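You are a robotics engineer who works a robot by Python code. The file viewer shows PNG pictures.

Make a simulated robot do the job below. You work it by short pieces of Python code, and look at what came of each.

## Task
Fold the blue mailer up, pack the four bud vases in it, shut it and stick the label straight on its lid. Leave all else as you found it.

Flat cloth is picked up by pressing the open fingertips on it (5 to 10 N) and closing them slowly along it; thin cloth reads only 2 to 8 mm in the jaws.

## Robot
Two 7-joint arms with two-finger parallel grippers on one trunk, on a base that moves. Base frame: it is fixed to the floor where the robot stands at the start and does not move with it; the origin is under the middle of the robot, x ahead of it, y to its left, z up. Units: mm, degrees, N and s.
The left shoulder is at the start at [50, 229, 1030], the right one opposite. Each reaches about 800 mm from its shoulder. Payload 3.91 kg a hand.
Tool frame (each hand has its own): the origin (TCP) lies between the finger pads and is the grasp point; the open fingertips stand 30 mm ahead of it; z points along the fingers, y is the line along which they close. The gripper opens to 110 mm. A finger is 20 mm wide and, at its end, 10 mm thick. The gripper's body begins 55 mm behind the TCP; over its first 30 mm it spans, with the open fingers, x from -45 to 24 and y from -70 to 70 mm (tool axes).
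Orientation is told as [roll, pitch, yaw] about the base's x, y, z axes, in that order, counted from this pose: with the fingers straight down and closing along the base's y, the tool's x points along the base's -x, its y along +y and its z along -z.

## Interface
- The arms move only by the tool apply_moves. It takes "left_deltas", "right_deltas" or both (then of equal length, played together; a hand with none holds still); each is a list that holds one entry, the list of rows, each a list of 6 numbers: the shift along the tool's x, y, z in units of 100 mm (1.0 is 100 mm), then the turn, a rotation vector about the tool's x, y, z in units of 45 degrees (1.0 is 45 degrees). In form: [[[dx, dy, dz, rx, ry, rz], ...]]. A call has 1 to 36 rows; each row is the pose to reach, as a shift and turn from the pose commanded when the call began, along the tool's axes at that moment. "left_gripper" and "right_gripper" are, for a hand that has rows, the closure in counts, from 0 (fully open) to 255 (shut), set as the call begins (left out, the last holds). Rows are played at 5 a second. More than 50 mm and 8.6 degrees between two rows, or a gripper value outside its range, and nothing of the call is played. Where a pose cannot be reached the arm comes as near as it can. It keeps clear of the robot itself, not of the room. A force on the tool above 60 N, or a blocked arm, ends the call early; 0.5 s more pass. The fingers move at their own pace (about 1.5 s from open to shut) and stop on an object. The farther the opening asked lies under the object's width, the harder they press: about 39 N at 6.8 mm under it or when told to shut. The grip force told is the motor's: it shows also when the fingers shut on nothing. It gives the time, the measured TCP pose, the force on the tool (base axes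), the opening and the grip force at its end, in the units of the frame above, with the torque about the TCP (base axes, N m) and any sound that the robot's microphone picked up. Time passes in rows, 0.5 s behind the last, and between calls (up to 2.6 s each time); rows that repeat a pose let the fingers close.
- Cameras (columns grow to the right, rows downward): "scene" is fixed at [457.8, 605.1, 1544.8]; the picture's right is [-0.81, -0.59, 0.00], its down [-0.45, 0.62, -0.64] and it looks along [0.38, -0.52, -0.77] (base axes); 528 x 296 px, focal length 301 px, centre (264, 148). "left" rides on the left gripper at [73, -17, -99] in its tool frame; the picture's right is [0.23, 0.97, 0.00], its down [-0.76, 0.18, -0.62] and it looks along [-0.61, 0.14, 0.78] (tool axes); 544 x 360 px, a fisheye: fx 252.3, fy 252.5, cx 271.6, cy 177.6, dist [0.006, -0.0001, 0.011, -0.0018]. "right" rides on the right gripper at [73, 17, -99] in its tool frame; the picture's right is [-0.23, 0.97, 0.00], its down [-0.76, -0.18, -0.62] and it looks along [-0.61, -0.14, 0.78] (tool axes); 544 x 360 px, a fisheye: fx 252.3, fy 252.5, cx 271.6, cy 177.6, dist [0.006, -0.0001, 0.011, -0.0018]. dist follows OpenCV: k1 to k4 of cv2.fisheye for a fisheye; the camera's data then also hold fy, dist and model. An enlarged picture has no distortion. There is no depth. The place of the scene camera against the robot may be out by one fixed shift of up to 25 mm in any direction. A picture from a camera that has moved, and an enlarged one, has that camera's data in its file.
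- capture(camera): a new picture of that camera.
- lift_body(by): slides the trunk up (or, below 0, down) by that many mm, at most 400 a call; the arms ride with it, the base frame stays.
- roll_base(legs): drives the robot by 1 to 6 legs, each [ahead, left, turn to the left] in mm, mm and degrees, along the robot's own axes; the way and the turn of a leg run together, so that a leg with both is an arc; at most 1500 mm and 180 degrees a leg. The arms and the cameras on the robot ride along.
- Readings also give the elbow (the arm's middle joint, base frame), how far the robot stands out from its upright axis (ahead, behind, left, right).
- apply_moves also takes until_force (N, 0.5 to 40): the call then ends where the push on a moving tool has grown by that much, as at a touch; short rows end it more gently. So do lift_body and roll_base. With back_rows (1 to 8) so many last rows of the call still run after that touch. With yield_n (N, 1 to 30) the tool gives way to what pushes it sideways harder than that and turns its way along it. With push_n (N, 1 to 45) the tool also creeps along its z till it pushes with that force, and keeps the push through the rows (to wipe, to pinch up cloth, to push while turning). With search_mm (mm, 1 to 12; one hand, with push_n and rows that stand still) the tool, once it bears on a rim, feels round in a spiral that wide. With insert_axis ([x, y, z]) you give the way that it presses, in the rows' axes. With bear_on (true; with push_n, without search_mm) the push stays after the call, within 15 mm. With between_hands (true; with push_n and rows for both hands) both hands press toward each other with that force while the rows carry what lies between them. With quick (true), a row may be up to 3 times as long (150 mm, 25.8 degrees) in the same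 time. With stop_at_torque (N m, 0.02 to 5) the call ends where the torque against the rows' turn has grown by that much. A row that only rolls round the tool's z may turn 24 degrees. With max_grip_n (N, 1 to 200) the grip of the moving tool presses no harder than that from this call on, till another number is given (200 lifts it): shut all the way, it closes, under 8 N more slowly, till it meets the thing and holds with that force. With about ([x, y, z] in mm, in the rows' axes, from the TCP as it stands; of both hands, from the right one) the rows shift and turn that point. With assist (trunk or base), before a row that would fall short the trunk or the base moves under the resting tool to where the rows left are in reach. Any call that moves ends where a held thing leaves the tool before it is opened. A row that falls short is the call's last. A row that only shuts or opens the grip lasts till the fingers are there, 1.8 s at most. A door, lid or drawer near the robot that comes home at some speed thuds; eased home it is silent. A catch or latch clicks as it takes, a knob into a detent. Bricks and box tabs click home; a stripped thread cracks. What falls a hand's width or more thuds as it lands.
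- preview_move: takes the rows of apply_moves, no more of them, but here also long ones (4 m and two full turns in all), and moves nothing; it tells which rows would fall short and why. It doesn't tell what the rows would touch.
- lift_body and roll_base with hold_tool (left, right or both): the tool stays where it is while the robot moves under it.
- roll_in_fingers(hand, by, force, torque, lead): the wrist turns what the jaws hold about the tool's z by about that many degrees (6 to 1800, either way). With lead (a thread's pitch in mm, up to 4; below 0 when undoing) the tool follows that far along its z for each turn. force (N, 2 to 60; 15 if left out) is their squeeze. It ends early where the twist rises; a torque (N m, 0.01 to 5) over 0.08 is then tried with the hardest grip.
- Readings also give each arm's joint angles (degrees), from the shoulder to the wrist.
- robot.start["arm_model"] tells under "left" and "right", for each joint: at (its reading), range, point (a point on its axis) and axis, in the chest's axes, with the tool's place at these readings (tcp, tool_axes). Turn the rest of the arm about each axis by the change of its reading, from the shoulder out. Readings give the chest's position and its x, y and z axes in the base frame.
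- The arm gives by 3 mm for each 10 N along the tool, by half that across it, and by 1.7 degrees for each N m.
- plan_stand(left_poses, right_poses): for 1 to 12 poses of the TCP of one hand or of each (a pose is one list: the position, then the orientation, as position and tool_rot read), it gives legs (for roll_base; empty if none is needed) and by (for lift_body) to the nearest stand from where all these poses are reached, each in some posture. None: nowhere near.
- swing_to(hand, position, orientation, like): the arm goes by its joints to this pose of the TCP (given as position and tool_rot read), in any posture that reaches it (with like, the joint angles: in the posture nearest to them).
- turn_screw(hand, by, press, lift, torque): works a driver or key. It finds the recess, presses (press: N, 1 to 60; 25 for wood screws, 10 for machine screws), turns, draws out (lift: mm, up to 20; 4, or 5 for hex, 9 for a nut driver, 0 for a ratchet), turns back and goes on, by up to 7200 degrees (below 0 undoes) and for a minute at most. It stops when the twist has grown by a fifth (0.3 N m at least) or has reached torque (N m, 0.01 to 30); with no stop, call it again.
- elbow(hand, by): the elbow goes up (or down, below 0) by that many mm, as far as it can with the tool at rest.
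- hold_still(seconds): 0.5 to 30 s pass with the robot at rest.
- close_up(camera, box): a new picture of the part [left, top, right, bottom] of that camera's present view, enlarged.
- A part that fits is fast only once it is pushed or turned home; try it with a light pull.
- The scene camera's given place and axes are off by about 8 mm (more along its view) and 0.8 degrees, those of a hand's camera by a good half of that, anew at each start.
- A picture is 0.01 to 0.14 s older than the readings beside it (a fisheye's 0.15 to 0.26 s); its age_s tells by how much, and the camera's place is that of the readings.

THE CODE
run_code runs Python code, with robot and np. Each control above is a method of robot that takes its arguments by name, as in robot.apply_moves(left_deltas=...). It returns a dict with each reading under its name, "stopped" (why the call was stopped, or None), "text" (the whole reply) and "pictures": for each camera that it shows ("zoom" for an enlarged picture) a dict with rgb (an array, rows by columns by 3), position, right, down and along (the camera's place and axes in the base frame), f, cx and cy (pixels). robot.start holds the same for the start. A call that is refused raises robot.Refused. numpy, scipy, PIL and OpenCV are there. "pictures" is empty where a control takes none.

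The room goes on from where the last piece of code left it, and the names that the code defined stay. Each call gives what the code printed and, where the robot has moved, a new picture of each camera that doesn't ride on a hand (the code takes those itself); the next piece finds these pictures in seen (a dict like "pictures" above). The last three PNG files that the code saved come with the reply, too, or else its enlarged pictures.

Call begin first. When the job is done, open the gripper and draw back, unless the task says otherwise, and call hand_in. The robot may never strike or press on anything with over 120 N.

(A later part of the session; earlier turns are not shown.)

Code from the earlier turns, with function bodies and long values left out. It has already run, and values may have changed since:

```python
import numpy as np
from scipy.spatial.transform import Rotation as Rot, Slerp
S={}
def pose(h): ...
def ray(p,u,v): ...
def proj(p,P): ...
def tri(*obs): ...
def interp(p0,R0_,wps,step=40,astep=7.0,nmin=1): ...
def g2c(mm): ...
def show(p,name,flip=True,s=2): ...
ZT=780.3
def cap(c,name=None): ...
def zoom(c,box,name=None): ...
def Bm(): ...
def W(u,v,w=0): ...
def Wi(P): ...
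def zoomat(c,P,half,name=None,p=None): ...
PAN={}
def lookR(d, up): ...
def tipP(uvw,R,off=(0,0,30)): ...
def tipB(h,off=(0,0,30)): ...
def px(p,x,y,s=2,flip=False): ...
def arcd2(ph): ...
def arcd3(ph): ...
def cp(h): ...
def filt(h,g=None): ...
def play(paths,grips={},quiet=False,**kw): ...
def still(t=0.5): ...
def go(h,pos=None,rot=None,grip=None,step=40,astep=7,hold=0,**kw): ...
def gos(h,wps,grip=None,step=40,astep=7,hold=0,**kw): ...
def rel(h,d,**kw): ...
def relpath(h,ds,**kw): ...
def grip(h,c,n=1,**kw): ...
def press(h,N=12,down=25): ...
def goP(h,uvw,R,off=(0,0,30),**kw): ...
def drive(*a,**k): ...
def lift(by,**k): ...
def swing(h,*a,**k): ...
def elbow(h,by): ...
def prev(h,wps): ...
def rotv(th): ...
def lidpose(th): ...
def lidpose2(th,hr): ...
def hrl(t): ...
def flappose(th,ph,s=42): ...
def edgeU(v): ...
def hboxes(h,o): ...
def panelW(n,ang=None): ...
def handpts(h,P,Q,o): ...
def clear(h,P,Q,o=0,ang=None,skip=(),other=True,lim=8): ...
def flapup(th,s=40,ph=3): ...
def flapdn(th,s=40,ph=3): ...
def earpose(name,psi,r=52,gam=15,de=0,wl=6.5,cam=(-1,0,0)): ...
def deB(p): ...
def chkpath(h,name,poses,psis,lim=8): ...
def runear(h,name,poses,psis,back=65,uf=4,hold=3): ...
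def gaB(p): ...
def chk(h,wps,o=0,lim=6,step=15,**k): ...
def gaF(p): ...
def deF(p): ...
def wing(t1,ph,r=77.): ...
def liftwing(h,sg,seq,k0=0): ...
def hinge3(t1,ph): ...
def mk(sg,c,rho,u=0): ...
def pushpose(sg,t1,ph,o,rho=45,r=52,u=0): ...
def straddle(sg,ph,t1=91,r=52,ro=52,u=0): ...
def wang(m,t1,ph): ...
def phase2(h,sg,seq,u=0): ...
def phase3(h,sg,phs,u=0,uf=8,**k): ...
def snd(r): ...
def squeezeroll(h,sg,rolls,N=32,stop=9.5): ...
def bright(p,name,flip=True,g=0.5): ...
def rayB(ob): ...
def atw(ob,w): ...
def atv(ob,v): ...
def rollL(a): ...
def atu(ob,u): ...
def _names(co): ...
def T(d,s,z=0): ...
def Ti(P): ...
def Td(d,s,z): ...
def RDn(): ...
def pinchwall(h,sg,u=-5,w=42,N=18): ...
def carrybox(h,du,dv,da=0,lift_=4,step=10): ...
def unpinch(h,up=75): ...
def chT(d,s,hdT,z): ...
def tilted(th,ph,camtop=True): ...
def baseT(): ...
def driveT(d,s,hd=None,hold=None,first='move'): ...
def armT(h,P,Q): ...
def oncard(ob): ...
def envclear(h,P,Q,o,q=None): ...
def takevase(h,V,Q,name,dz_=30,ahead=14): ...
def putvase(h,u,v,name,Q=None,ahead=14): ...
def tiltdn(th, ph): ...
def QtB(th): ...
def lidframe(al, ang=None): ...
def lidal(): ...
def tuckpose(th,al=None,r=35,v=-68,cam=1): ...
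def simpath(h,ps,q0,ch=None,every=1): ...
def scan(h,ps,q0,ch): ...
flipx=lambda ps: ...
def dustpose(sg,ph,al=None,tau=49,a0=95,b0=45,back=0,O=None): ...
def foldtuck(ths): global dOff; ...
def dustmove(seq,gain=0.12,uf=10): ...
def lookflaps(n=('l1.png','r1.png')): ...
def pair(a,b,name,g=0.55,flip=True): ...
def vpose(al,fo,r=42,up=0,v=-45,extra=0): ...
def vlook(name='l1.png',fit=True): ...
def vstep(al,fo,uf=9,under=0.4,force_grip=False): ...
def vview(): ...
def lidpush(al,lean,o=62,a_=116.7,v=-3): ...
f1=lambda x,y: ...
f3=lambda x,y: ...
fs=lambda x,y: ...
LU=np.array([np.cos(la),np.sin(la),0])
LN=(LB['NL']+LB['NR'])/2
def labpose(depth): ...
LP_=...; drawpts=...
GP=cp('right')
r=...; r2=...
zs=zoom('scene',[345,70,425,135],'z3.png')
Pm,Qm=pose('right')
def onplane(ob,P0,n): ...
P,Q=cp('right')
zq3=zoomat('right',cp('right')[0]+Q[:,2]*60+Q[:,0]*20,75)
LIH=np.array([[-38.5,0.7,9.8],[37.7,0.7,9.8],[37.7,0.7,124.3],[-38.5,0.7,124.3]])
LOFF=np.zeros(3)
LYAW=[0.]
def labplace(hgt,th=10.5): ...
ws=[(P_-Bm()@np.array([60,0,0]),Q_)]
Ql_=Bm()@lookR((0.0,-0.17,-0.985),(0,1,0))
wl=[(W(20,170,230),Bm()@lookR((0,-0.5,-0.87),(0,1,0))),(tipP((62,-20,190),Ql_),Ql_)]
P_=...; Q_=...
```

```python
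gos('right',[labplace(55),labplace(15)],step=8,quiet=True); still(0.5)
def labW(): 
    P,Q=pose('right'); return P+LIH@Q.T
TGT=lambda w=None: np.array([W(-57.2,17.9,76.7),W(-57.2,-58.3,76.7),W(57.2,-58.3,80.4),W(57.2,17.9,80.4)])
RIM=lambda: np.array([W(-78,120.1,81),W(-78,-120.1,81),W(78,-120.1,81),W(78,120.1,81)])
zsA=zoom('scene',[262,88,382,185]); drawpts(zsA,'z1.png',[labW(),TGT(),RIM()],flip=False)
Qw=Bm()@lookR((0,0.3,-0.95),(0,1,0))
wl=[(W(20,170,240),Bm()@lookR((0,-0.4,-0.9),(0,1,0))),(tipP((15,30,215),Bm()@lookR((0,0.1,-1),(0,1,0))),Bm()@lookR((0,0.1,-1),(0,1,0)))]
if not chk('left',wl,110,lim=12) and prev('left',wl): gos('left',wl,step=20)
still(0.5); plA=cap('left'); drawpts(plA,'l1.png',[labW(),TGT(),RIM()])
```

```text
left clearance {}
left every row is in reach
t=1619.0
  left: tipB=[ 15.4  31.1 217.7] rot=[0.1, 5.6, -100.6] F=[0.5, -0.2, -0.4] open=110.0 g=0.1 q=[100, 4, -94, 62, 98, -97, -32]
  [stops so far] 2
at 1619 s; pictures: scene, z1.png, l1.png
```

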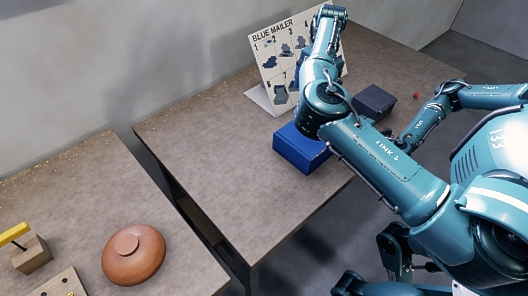

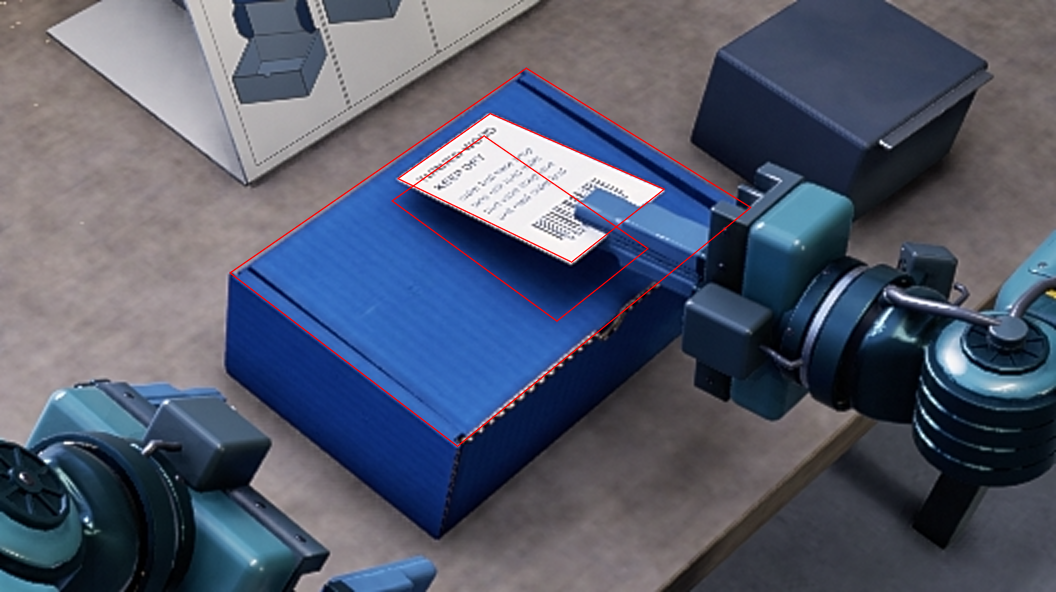

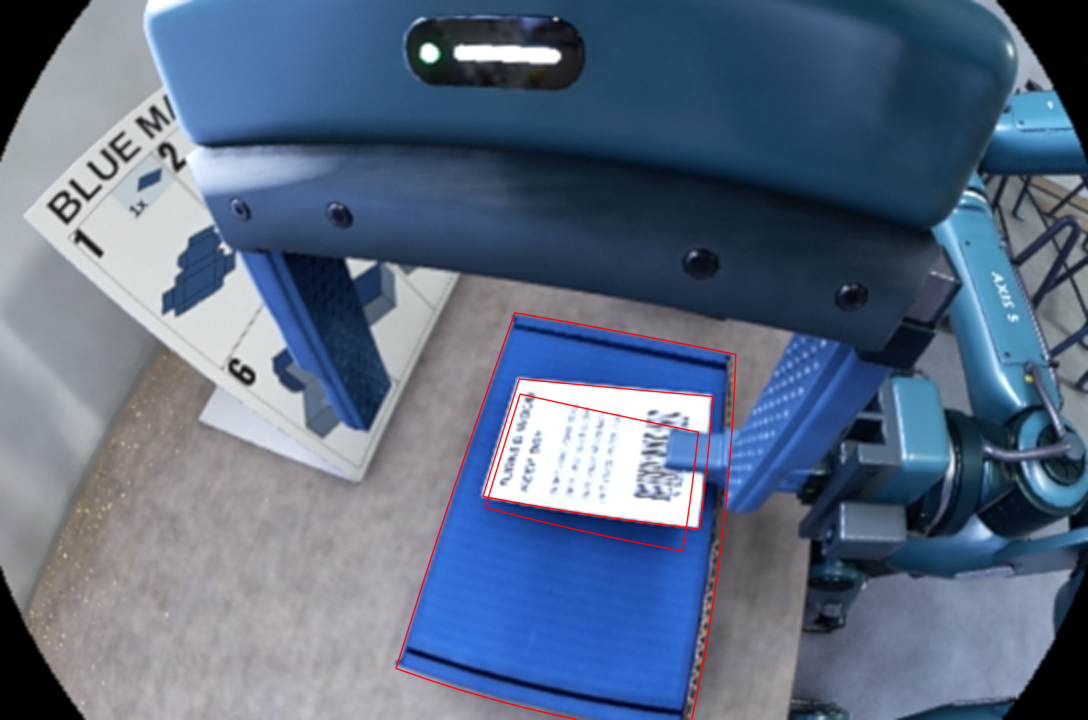

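```python
from scipy.ndimage import map_coordinates, gaussian_filter
def edgeline(p,A,B,wid=4.0,t0=0.08,t1=0.92,n=40,feat='lum'):
    # follow the strongest edge near the 3D segment A-B; offsets are in mm, level and square to the segment
    im=p['rgb'].astype(float); g=im.sum(2) if feat=='lum' else (im[...,2]-im[...,0]); g=gaussian_filter(g,0.7)
    d=B-A; nrm=np.array([-d[1],d[0],0]); nrm/=np.linalg.norm(nrm); s=np.linspace(-wid,wid,int(wid*20)+1); out=[]
    for t in np.linspace(t0,t1,n):
        P=A+d*t+s[:,None]*nrm; uv=proj(p,P); val=map_coordinates(g,[uv[:,1],uv[:,0]],order=1,mode='nearest'); gr=np.abs(np.gradient(val)); j=gr.argmax()
        k=slice(max(0,j-6),j+7); out.append((t*np.linalg.norm(d),(s[k]*gr[k]**2).sum()/(gr[k]**2).sum()))
    o=np.array(out); m=np.ones(len(o),bool)
    for _ in range(4):
        c=np.polyfit(o[m,0],o[m,1],1); e=o[:,1]-np.polyval(c,o[:,0]); m=np.abs(e)<max(0.15,2*np.median(np.abs(e))*1.5)
    return round(float(np.degrees(np.arctan(c[0]))),2),round(float(np.polyval(c,np.linalg.norm(d)/2)),2),int(m.sum())
zl=zoomat('left',W(0,-5,81),112); show(zl,'z1.png')
Lw=labW(); Rm=RIM()
print('label in box',np.array([Wi(x) for x in Lw]).round(1))
print('label far',edgeline(zl,Lw[2],Lw[3],3),'left',edgeline(zl,Lw[3],Lw[0],3),'right',edgeline(zl,Lw[1],Lw[2],3))
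print('box back',edgeline(zl,Rm[2],Rm[3],4,feat='b'),'left',edgeline(zl,Rm[3],Rm[0],4,feat='b'),'right',edgeline(zl,Rm[1],Rm[2],4,feat='b'))
print('scene: back',edgeline(zsA,Rm[2],Rm[3],4,feat='b'),'label far',edgeline(zsA,Lw[2],Lw[3],3),'left',edgeline(zsA,Lw[3],Lw[0],3))
```

```text
label in box [[-55.8  15.7 117.7]
 [-55.4 -60.5 117.6]
 [ 57.1 -59.9  96.2]
 [ 56.7  16.3  96.3]]
label far (0.01, -1.48, 40) left (0.21, 0.9, 40) right (0.22, -0.99, 38)
box back (-0.0, -0.01, 40) left (0.13, 2.47, 40) right (0.31, 0.95, 40)
scene: back (0.18, 1.98, 40) label far (-0.09, -0.41, 40) left (-0.08, -1.48, 40)
at 1619 s; pictures: z1.png
```

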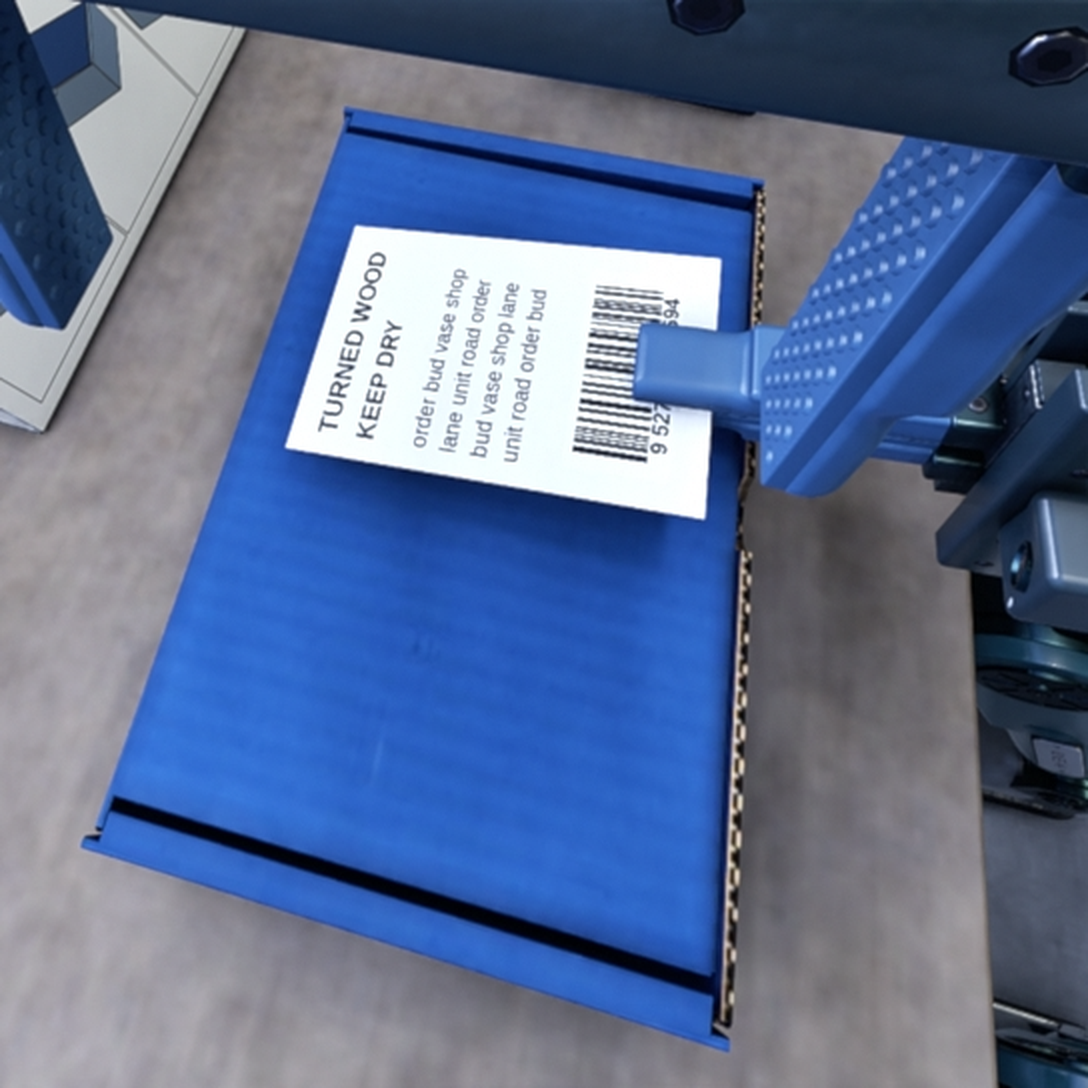

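```python
P,Q=cp('right'); print(Wi(P),Wi(pose('right')[0]),Wi(labplace(15)[0]))
LOFF[:]=(-0.8,0.8,0); LYAW[0]=-0.1
gos('right',[labplace(4)],step=2,hold=2,quiet=True); still(1)
def measure():
    zl=zoomat('left',W(0,-5,81),112); Lw=labW(); Rm=RIM(); LBx=np.array([Wi(x) for x in Lw])
    lf,ll,lr=edgeline(zl,Lw[2],Lw[3],4),edgeline(zl,Lw[3],Lw[0],4),edgeline(zl,Lw[1],Lw[2],4)
    bb,bl,br=edgeline(zl,Rm[2],Rm[3],4,feat='b'),edgeline(zl,Rm[3],Rm[0],4,feat='b'),edgeline(zl,Rm[1],Rm[2],4,feat='b')
    yaw=np.degrees(np.arctan2((LBx[2]+LBx[3]-LBx[0]-LBx[1])[1],(LBx[2]+LBx[3]-LBx[0]-LBx[1])[0]))
    print('far height',LBx[2:,2].round(1),'yaw',round(yaw+np.mean([lf[0],ll[0],lr[0]])-np.mean([bb[0],bl[0],br[0]]),2),'v',round(LBx[:,1].mean()+(lr[1]-ll[1])/2-(br[1]-bl[1])/2,1),'far edge from back',round(78-bb[1]-(LBx[2:,0].mean()-lf[1]),1))
    return zl
show(measure(),'z1.png'); bright(zoomat('right',W(0,-40,85),70),'z2.png')
```

```text
[-64.96 -21.16 119.11] [-65.08 -22.83 120.2 ] [-64.89 -20.6  118.74]
far height [83.9 83.6] yaw -0.03 v -21.9 far edge from back 20.5
at 1622 s; pictures: scene, z1.png, z2.png
```

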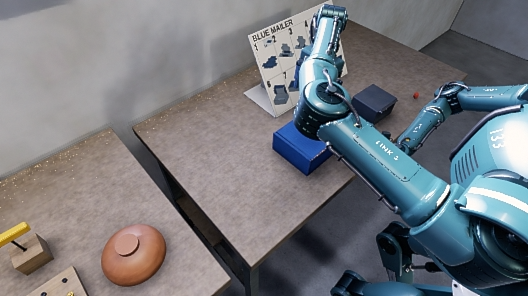

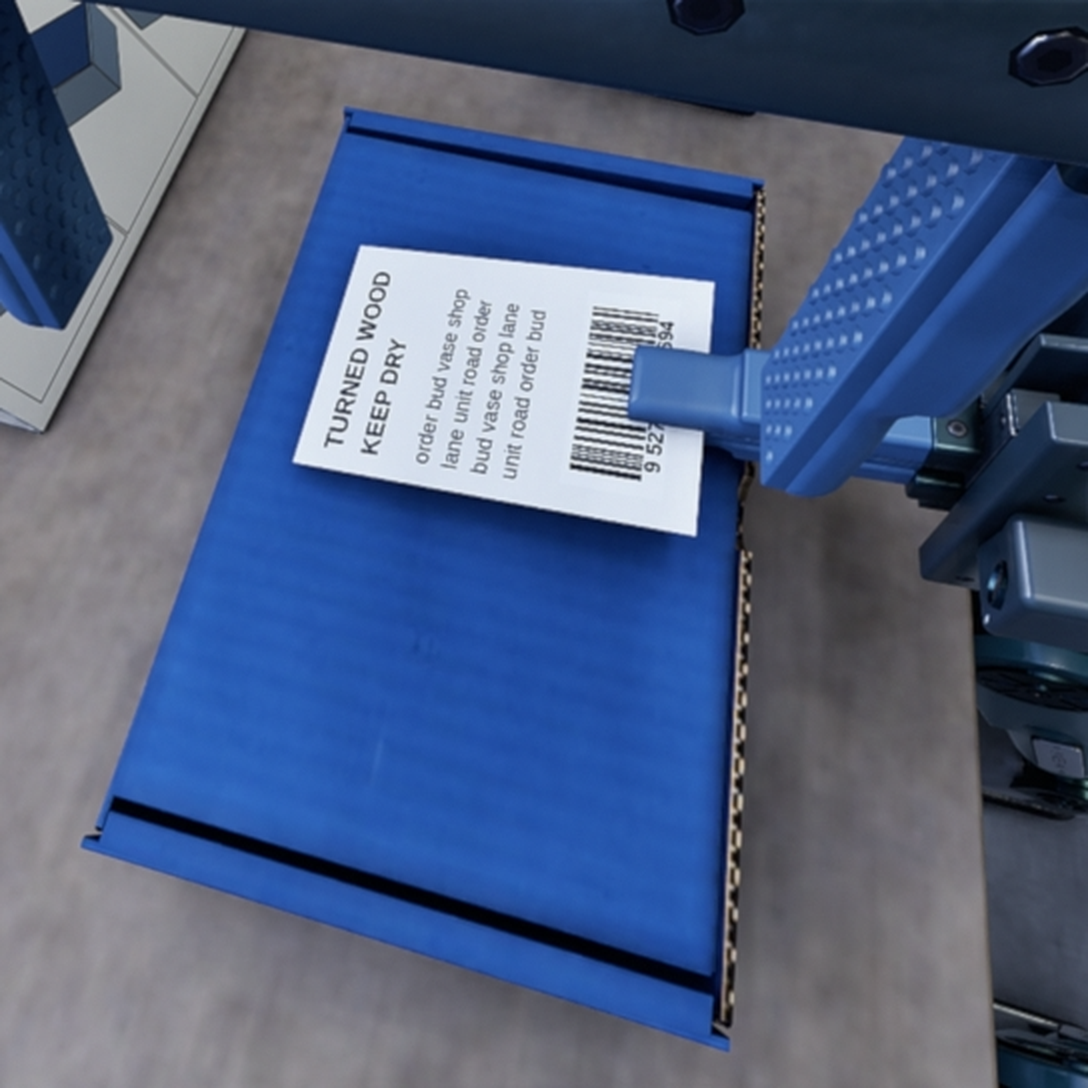

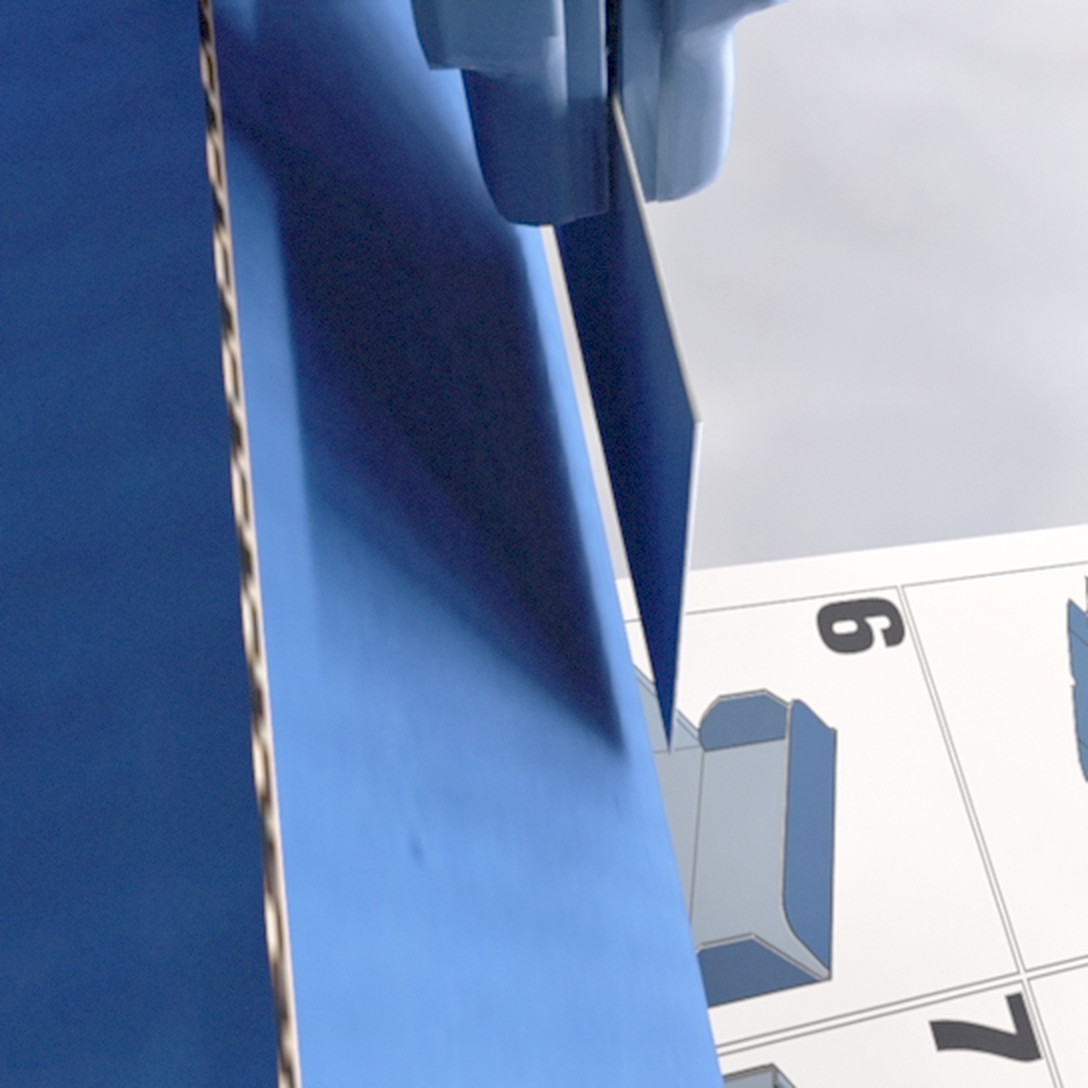

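```python
LOFF[:]=(-1.0,2.2,0)
gos('right',[labplace(3.5,9.5)],step=1.5,astep=0.5,hold=2,quiet=True); still(1); measure()
Ql_=Bm()@lookR((0.0,-0.06,-1),(0,1,0))
grip('left',255,9,max_grip_n=200); 
wl=[(tipP((57,-17,150),Ql_),Ql_),(tipP((57,-19,105),Ql_),Ql_)]
if not chk('left',wl,0,lim=12) and prev('left',wl): gos('left',wl,step=12)
still(0.5)
P,Q=cp('right'); r=gos('right',[(P-np.array([0,0,3.0]),Q)],step=0.6,until_force=1.5,hold=1,quiet=True); r2=still(1); print(r['stopped'],r2['right_mean force'],S['right_ft_torque'],snd(r),snd(r2))
bright(zoomat('right',W(20,-35,85),55),'z2.png'); cap('left','l1.png'); print(np.array([Wi(x) for x in labW()]).round(1))
```

```text
far height [83.9 83.8] yaw -0.02 v -20.2 far edge from back 20.9
left clearance {}
left every row is in reach
t=1630.4
  left: tipB=[ 57.6 -20.5 106.7] rot=[-0.2, -3.4, -100.4] F=[-0.2, -0.2, -0.7] open=0.0 g=29.8 q=[87, -7, -94, 38, 93, -83, -44]
  [stops so far] 2
None [0.06, 0.27, 0.12] [0.01, 0.0, -0.01] [] []
[[-55.5  20.4 100. ]
 [-55.7 -55.8 100.1]
 [ 57.1 -56.1  80.6]
 [ 57.3  20.1  80.5]]
at 1634 s; pictures: scene, z2.png, l1.png
```

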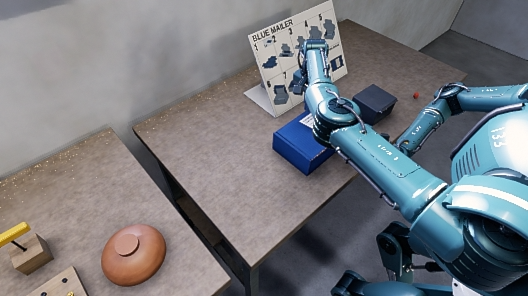

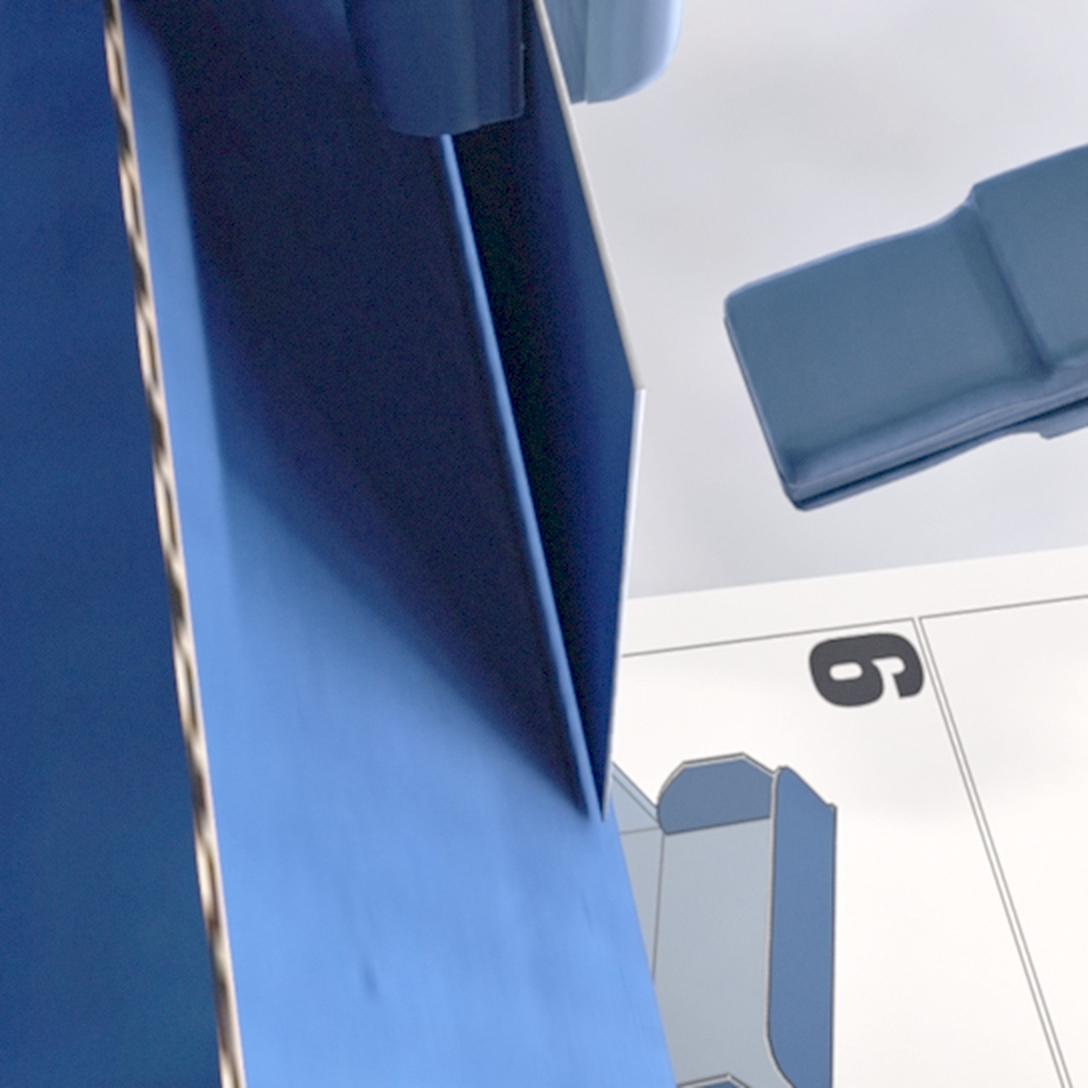

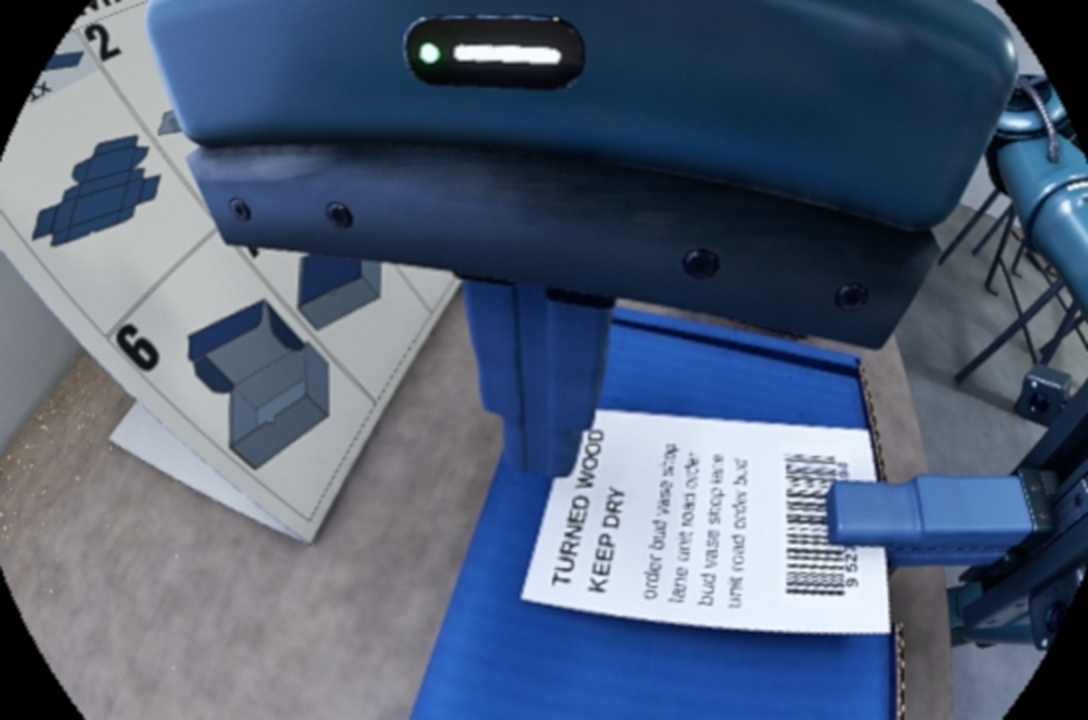

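```python
P,Q=cp('right'); r=gos('right',[(P-np.array([0,0,1.4]),Q)],step=0.5,until_force=1.5,hold=1,quiet=True); r2=still(1); print(r['stopped'],r2['right_mean force'],S['right_ft_torque'],snd(r),snd(r2))
r=gos('left',[(tipP((56,-19,88),Ql_),Ql_)],step=4,until_force=2,quiet=True); still(0.5)
r=gos('left',[(tipP((56,-19,77),Ql_),Ql_)],step=0.6,until_force=2,quiet=True); r2=still(1); print(r['stopped'],tipB('left'),r2['left_mean force'],r2['right_mean force'],snd(r),snd(r2))
bright(zoomat('right',W(20,-35,85),55),'z2.png'); cap('left','l1.png');
```

```text
None [0.09, -0.23, 0.16] [-0.03, -0.01, 0.01] [] []
stopped in row 14 (left hand): the force on the tool changed by as much as was asked; the commanded pose now lies on the row's line, as far along as the tool got [ 55.84 -19.23  82.75] [0.26, -0.1, 1.02] [0.06, -0.15, -0.08] [] []
at 1642 s; pictures: scene, z2.png, l1.png
```

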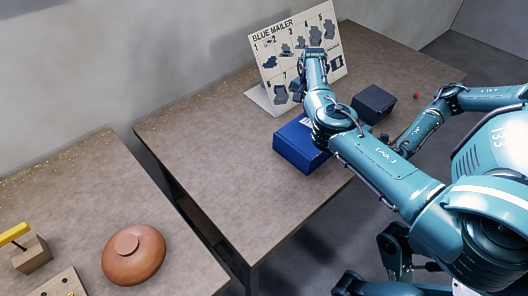

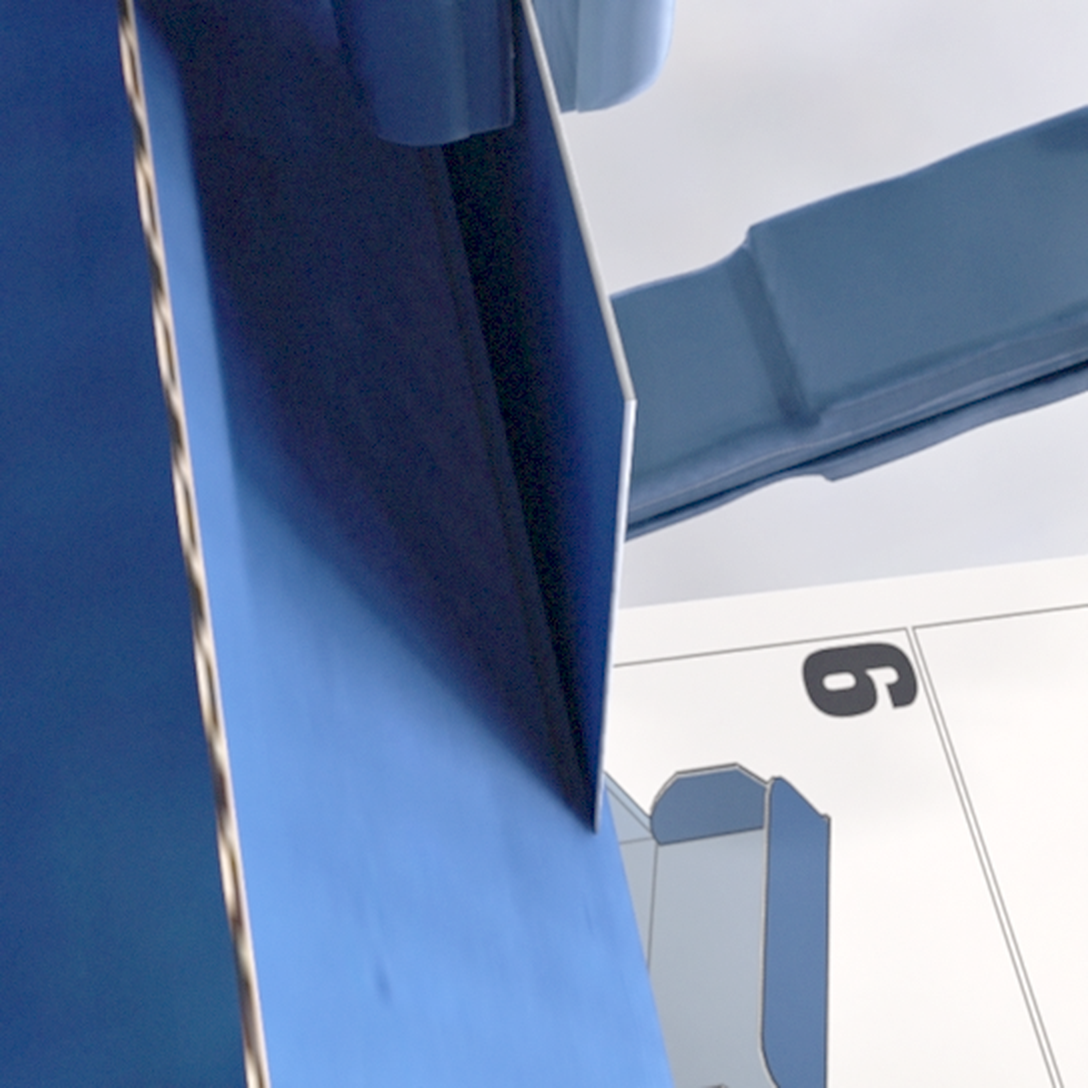

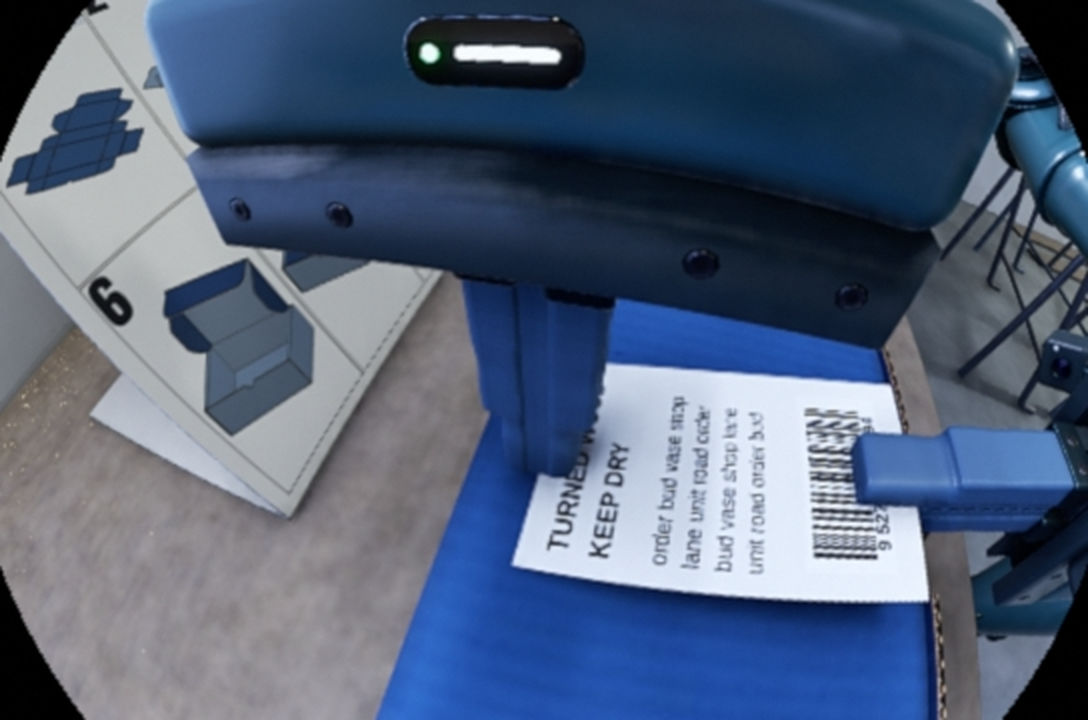

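```python
P,Q=cp('left'); r=gos('left',[(P-np.array([0,0,1.2]),Q)],step=0.4,hold=1,quiet=True); r2=still(1); print(r2['left_mean force'],r2['right_mean force'],snd(r),snd(r2))
P,Q=cp('right'); r=play({'right':interp(P,Q,[(P+np.array([0,0,2.5]),Q)],1.3)+[(P+np.array([0,0,2.5]),Q)]*2},{'right':g2c(8)},quiet=True); r2=still(0.8); print(S['right_opening'],r2['left_mean force'],r2['right_mean force'],snd(r),snd(r2))
za=zoomat('right',W(20,-35,85),55)
P,Q=cp('right'); r=gos('right',[(P-Q[:,2]*32,Q)],step=1.5,quiet=True,until_force=3); r2=still(0.8); print(r['stopped'],r2['left_mean force'],r2['right_mean force'],snd(r),snd(r2))
zb=zoomat('right',W(0,-35,80),55); pair(za,zb,'z2.png'); cap('left','l1.png');
```

```text
[0.16, -0.2, 2.23] [-0.02, -0.07, -0.2] [] []
8.1 [0.16, 0.07, 1.81] [-0.39, 0.09, 0.0] [] []
None [0.11, 0.19, -0.05] [0.28, -0.39, 0.09] [] []
at 1651 s; pictures: scene, z2.png, l1.png
```

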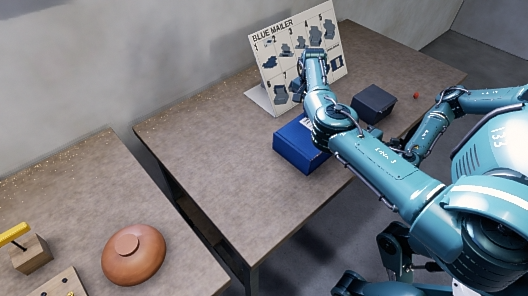

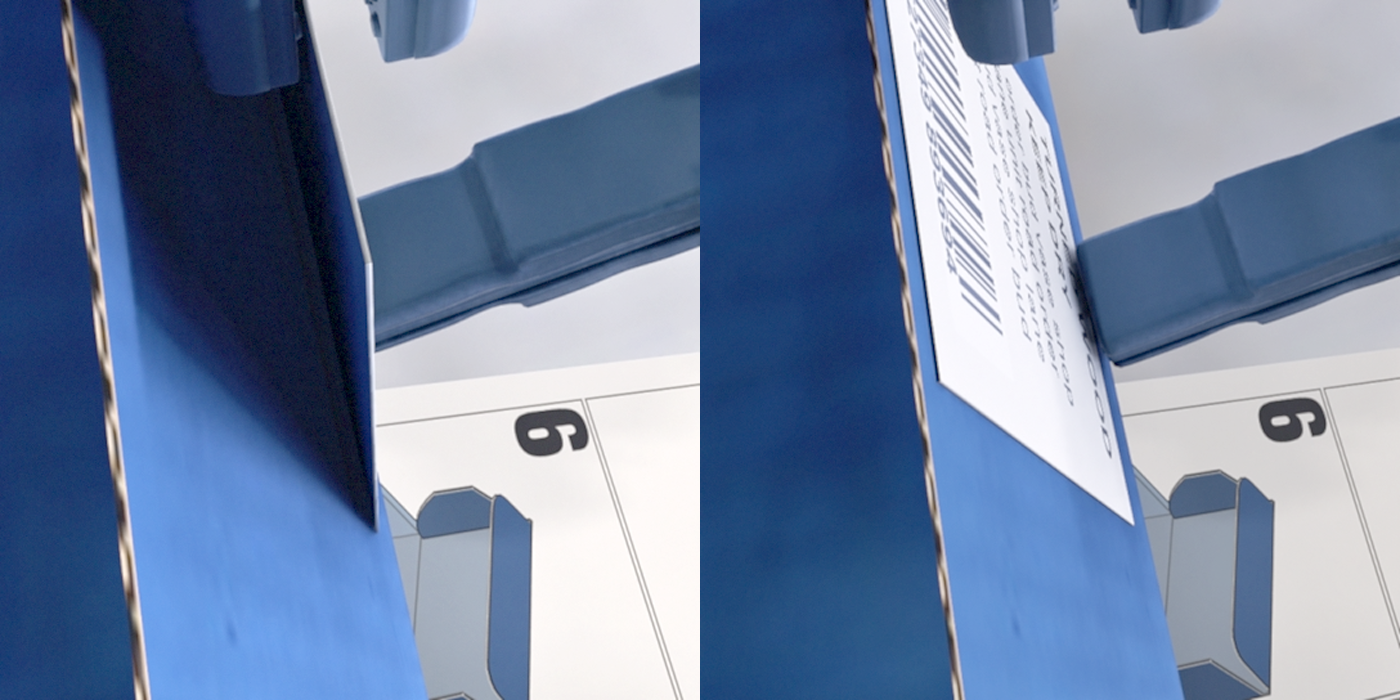

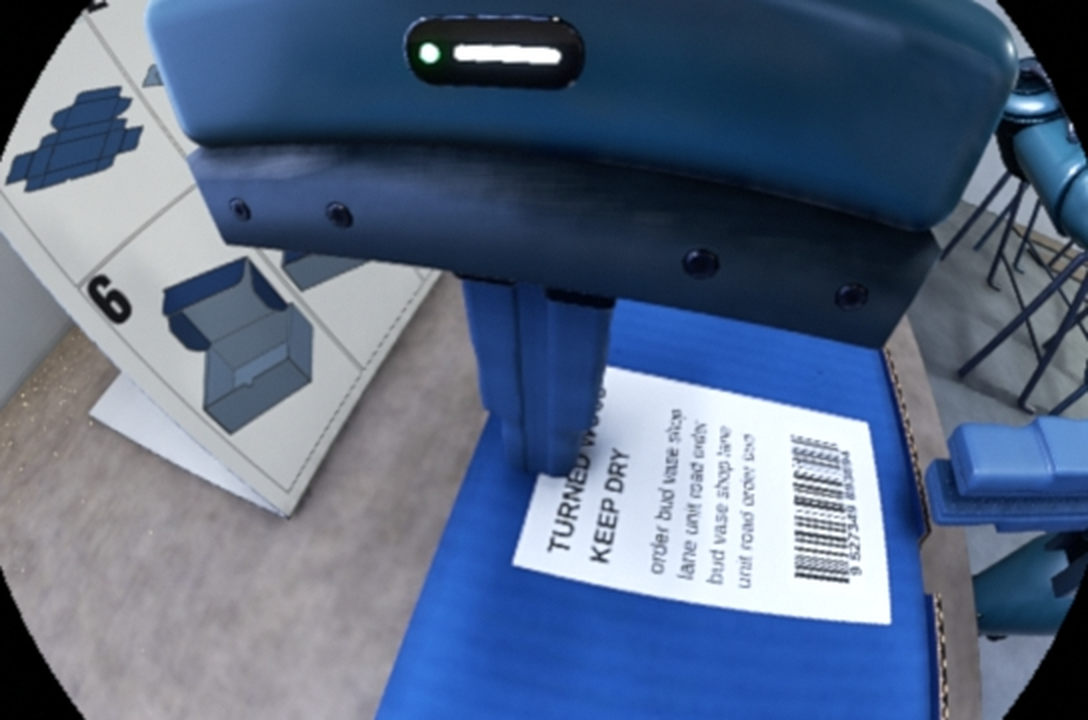

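```python
P,Q=cp('right'); gos('right',[(P-Q[:,2]*25+Bm()@np.array([0,-110,25]),Q)],step=15,quiet=True)
def lidw(u): return 80.7+(u-57)*0.035
def dab(u,v,N=10):
    P,Q=cp('left'); r=gos('left',[(np.r_[P[:2],ZT+89],Q),(tipP((u,v,lidw(u)+7),Ql_)*np.array([1,1,1]),Ql_)] if False else [(P+np.array([0,0,max(0,ZT+89+30-P[2])]),Q),(tipP((u,v,lidw(u)+7),Ql_),Ql_)],step=10,quiet=True); still(0.5)
    r=gos('left',[(tipP((u,v,lidw(u)-6),Ql_),Ql_)],step=1.2,until_force=2.5,quiet=True); s=snd(r)
    r=play({'left':[cp('left')]*10},quiet=True,push_n=N); s+=snd(r); f=np.array(S['left_force']); print((u,v),tipB('left').round(1),f.round(1),r['stopped'] or '',s)
    P,Q=cp('left'); r=gos('left',[(P+np.array([0,0,11]),Q)],step=4,quiet=True); 
    if snd(r): print(snd(r))
dab(0,-20); still(0.5); cap('left','l1.png')
```

```text
(0, -20) [  0.3 -19.4  78.4] [-1.   0.9  9.7]  []
at 1661 s; pictures: scene, l1.png
```

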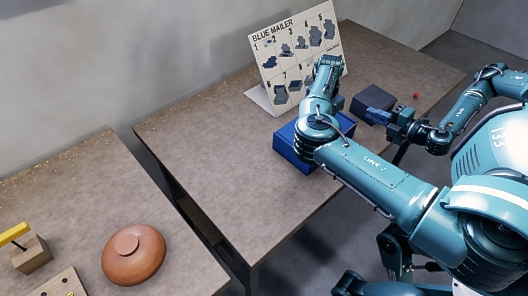

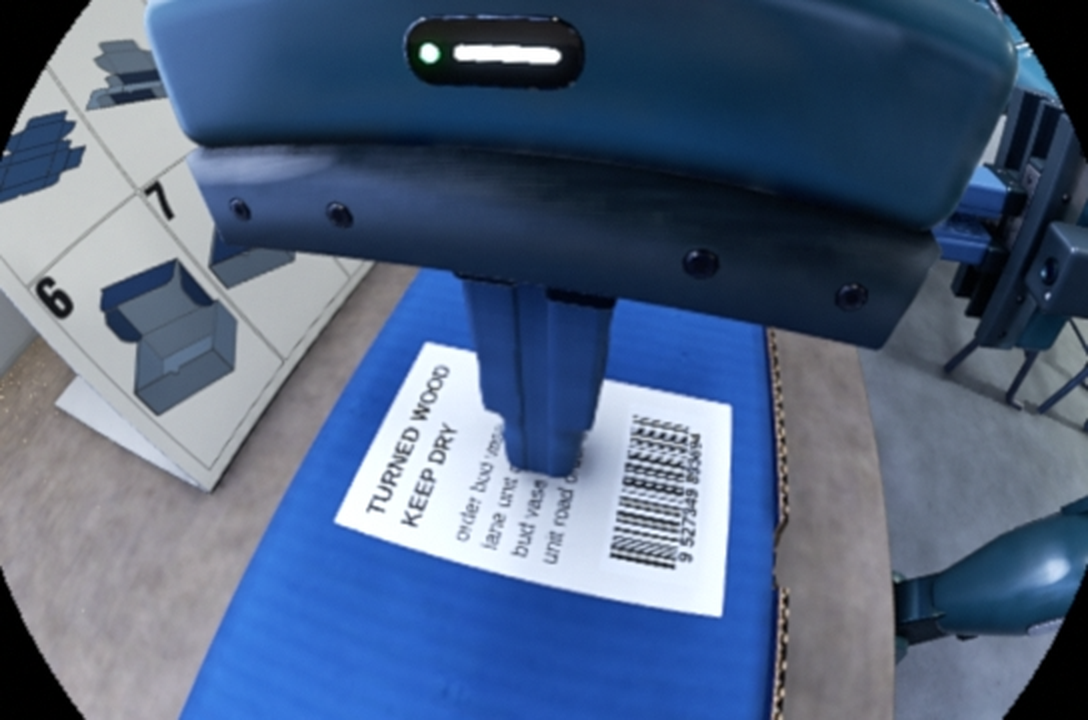

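```python
print(clear('left',tipP((-46,-47,78),Ql_),Ql_,0,lim=20,skip=list(PAN)))
prev('left',[(tipP((46,-47,80),Ql_),Ql_),(tipP((-46,-47,80),Ql_),Ql_)])
for u_,v_ in [(23,-20),(46,-20),(46,7),(23,7),(0,7),(-23,7),(-46,7),(-46,-20),(-23,-20),(-46,-47),(-23,-47),(0,-47),(23,-47),(46,-47)]: dab(u_,v_)
still(0.5); cap('left','l1.png')
```

```text
{}
left every row is in reach
(23, -20) [ 23.1 -19.4  80.1] [0.5 1.2 9.1]  []
(46, -20) [ 44.8 -22.4  80.3] [-0.8  0.5  9.6]  []
(46, 7) [45.9  7.4 80.2] [-1.3  0.2  9.5]  []
(23, 7) [24.8  6.4 80.6] [-1.9  1.3  9.1]  []
(0, 7) [-0.5  6.5 79.4] [-1.2  0.7 10.4]  []
(-23, 7) [-22.8   6.9  78.8] [0.1 2.1 9.9]  []
(-46, 7) [-45.5   7.6  76.4] [-0.6  1.6 11. ]  []
(-46, -20) [-48.  -21.8  78.7] [-1.9  1.9  9.4]  []
(-23, -20) [-21.8 -21.5  78.3] [-0.9  0.8 10. ]  []
(-46, -47) [-47.2 -44.7  78.1] [-1.2  0.4 10.2]  []
(-23, -47) [-22.  -46.8  78.2] [-0.4  1.6  9.5]  []
(0, -47) [  0.1 -48.8  78.4] [-0.3  1.3  9.2]  []
(23, -47) [ 22.6 -48.2  79.9] [-0.4  0.8  9.3]  []
(46, -47) [ 47.6 -45.6  79.8] [-0.5  1.6 10.2]  []
at 1748 s; pictures: scene, l1.png
```

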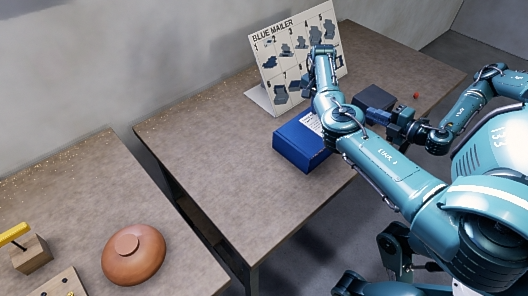

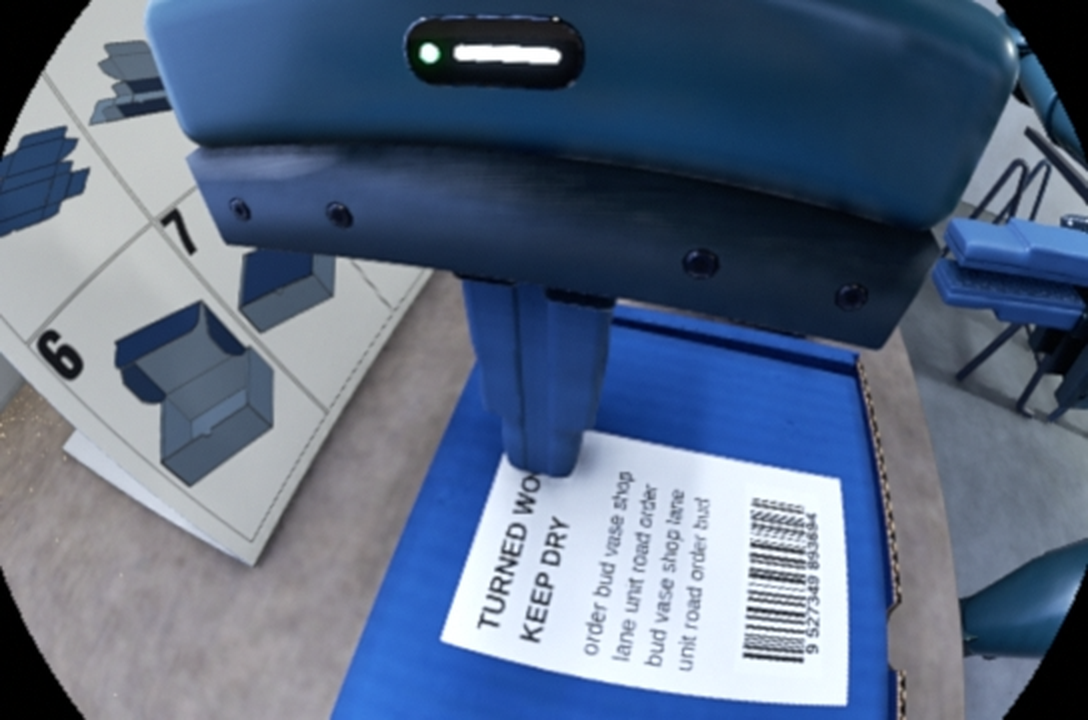

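```python
dab(0,-20,N=15)
Qw=Bm()@lookR((0,0.1,-1),(0,1,0))
gos('left',[(cp('left')[0]+np.array([0,0,60]),cp('left')[1]),(tipP((15,30,215),Qw),Qw)],step=15,quiet=True); grip('left',0,8); still(3)
zl=zoomat('left',W(0,-5,81),112); show(zl,'z1.png')
Lw=TGT()+np.array([0,0,0.6]); Rm=RIM()
lf,ll,lr,ln=edgeline(zl,Lw[2],Lw[3],5),edgeline(zl,Lw[3],Lw[0],5),edgeline(zl,Lw[1],Lw[2],5),edgeline(zl,Lw[0],Lw[1],5)
bb,bl,br=edgeline(zl,Rm[2],Rm[3],5,feat='b'),edgeline(zl,Rm[3],Rm[0],5,feat='b'),edgeline(zl,Rm[1],Rm[2],5,feat='b')
print('label',lf,ll,lr,ln,'box',bb,bl,br)
print('yaw',np.mean([lf[0],ll[0],lr[0],ln[0]])-np.mean([bb[0],bl[0],br[0]]),'v',-20.2+(lr[1]-ll[1])/2-(br[1]-bl[1])/2,'u',(ln[1]-lf[1])/2+bb[1])
bright(zoomat('right',W(-30,0,75),80),'z2.png')
```

```text
(0, -20) [ -0.5 -19.7  78.8] [-0.4  2.1 14.8]  []
label (-0.12, -3.47, 40) (0.07, 1.72, 40) (0.11, -1.05, 40) (0.04, 4.44, 40) box (-0.06, -3.3, 40) (0.01, 4.89, 40) (0.32, -1.86, 38)
yaw -0.065 v -18.21 u 0.6550000000000002
at 1763 s; pictures: scene, z1.png, z2.png
```

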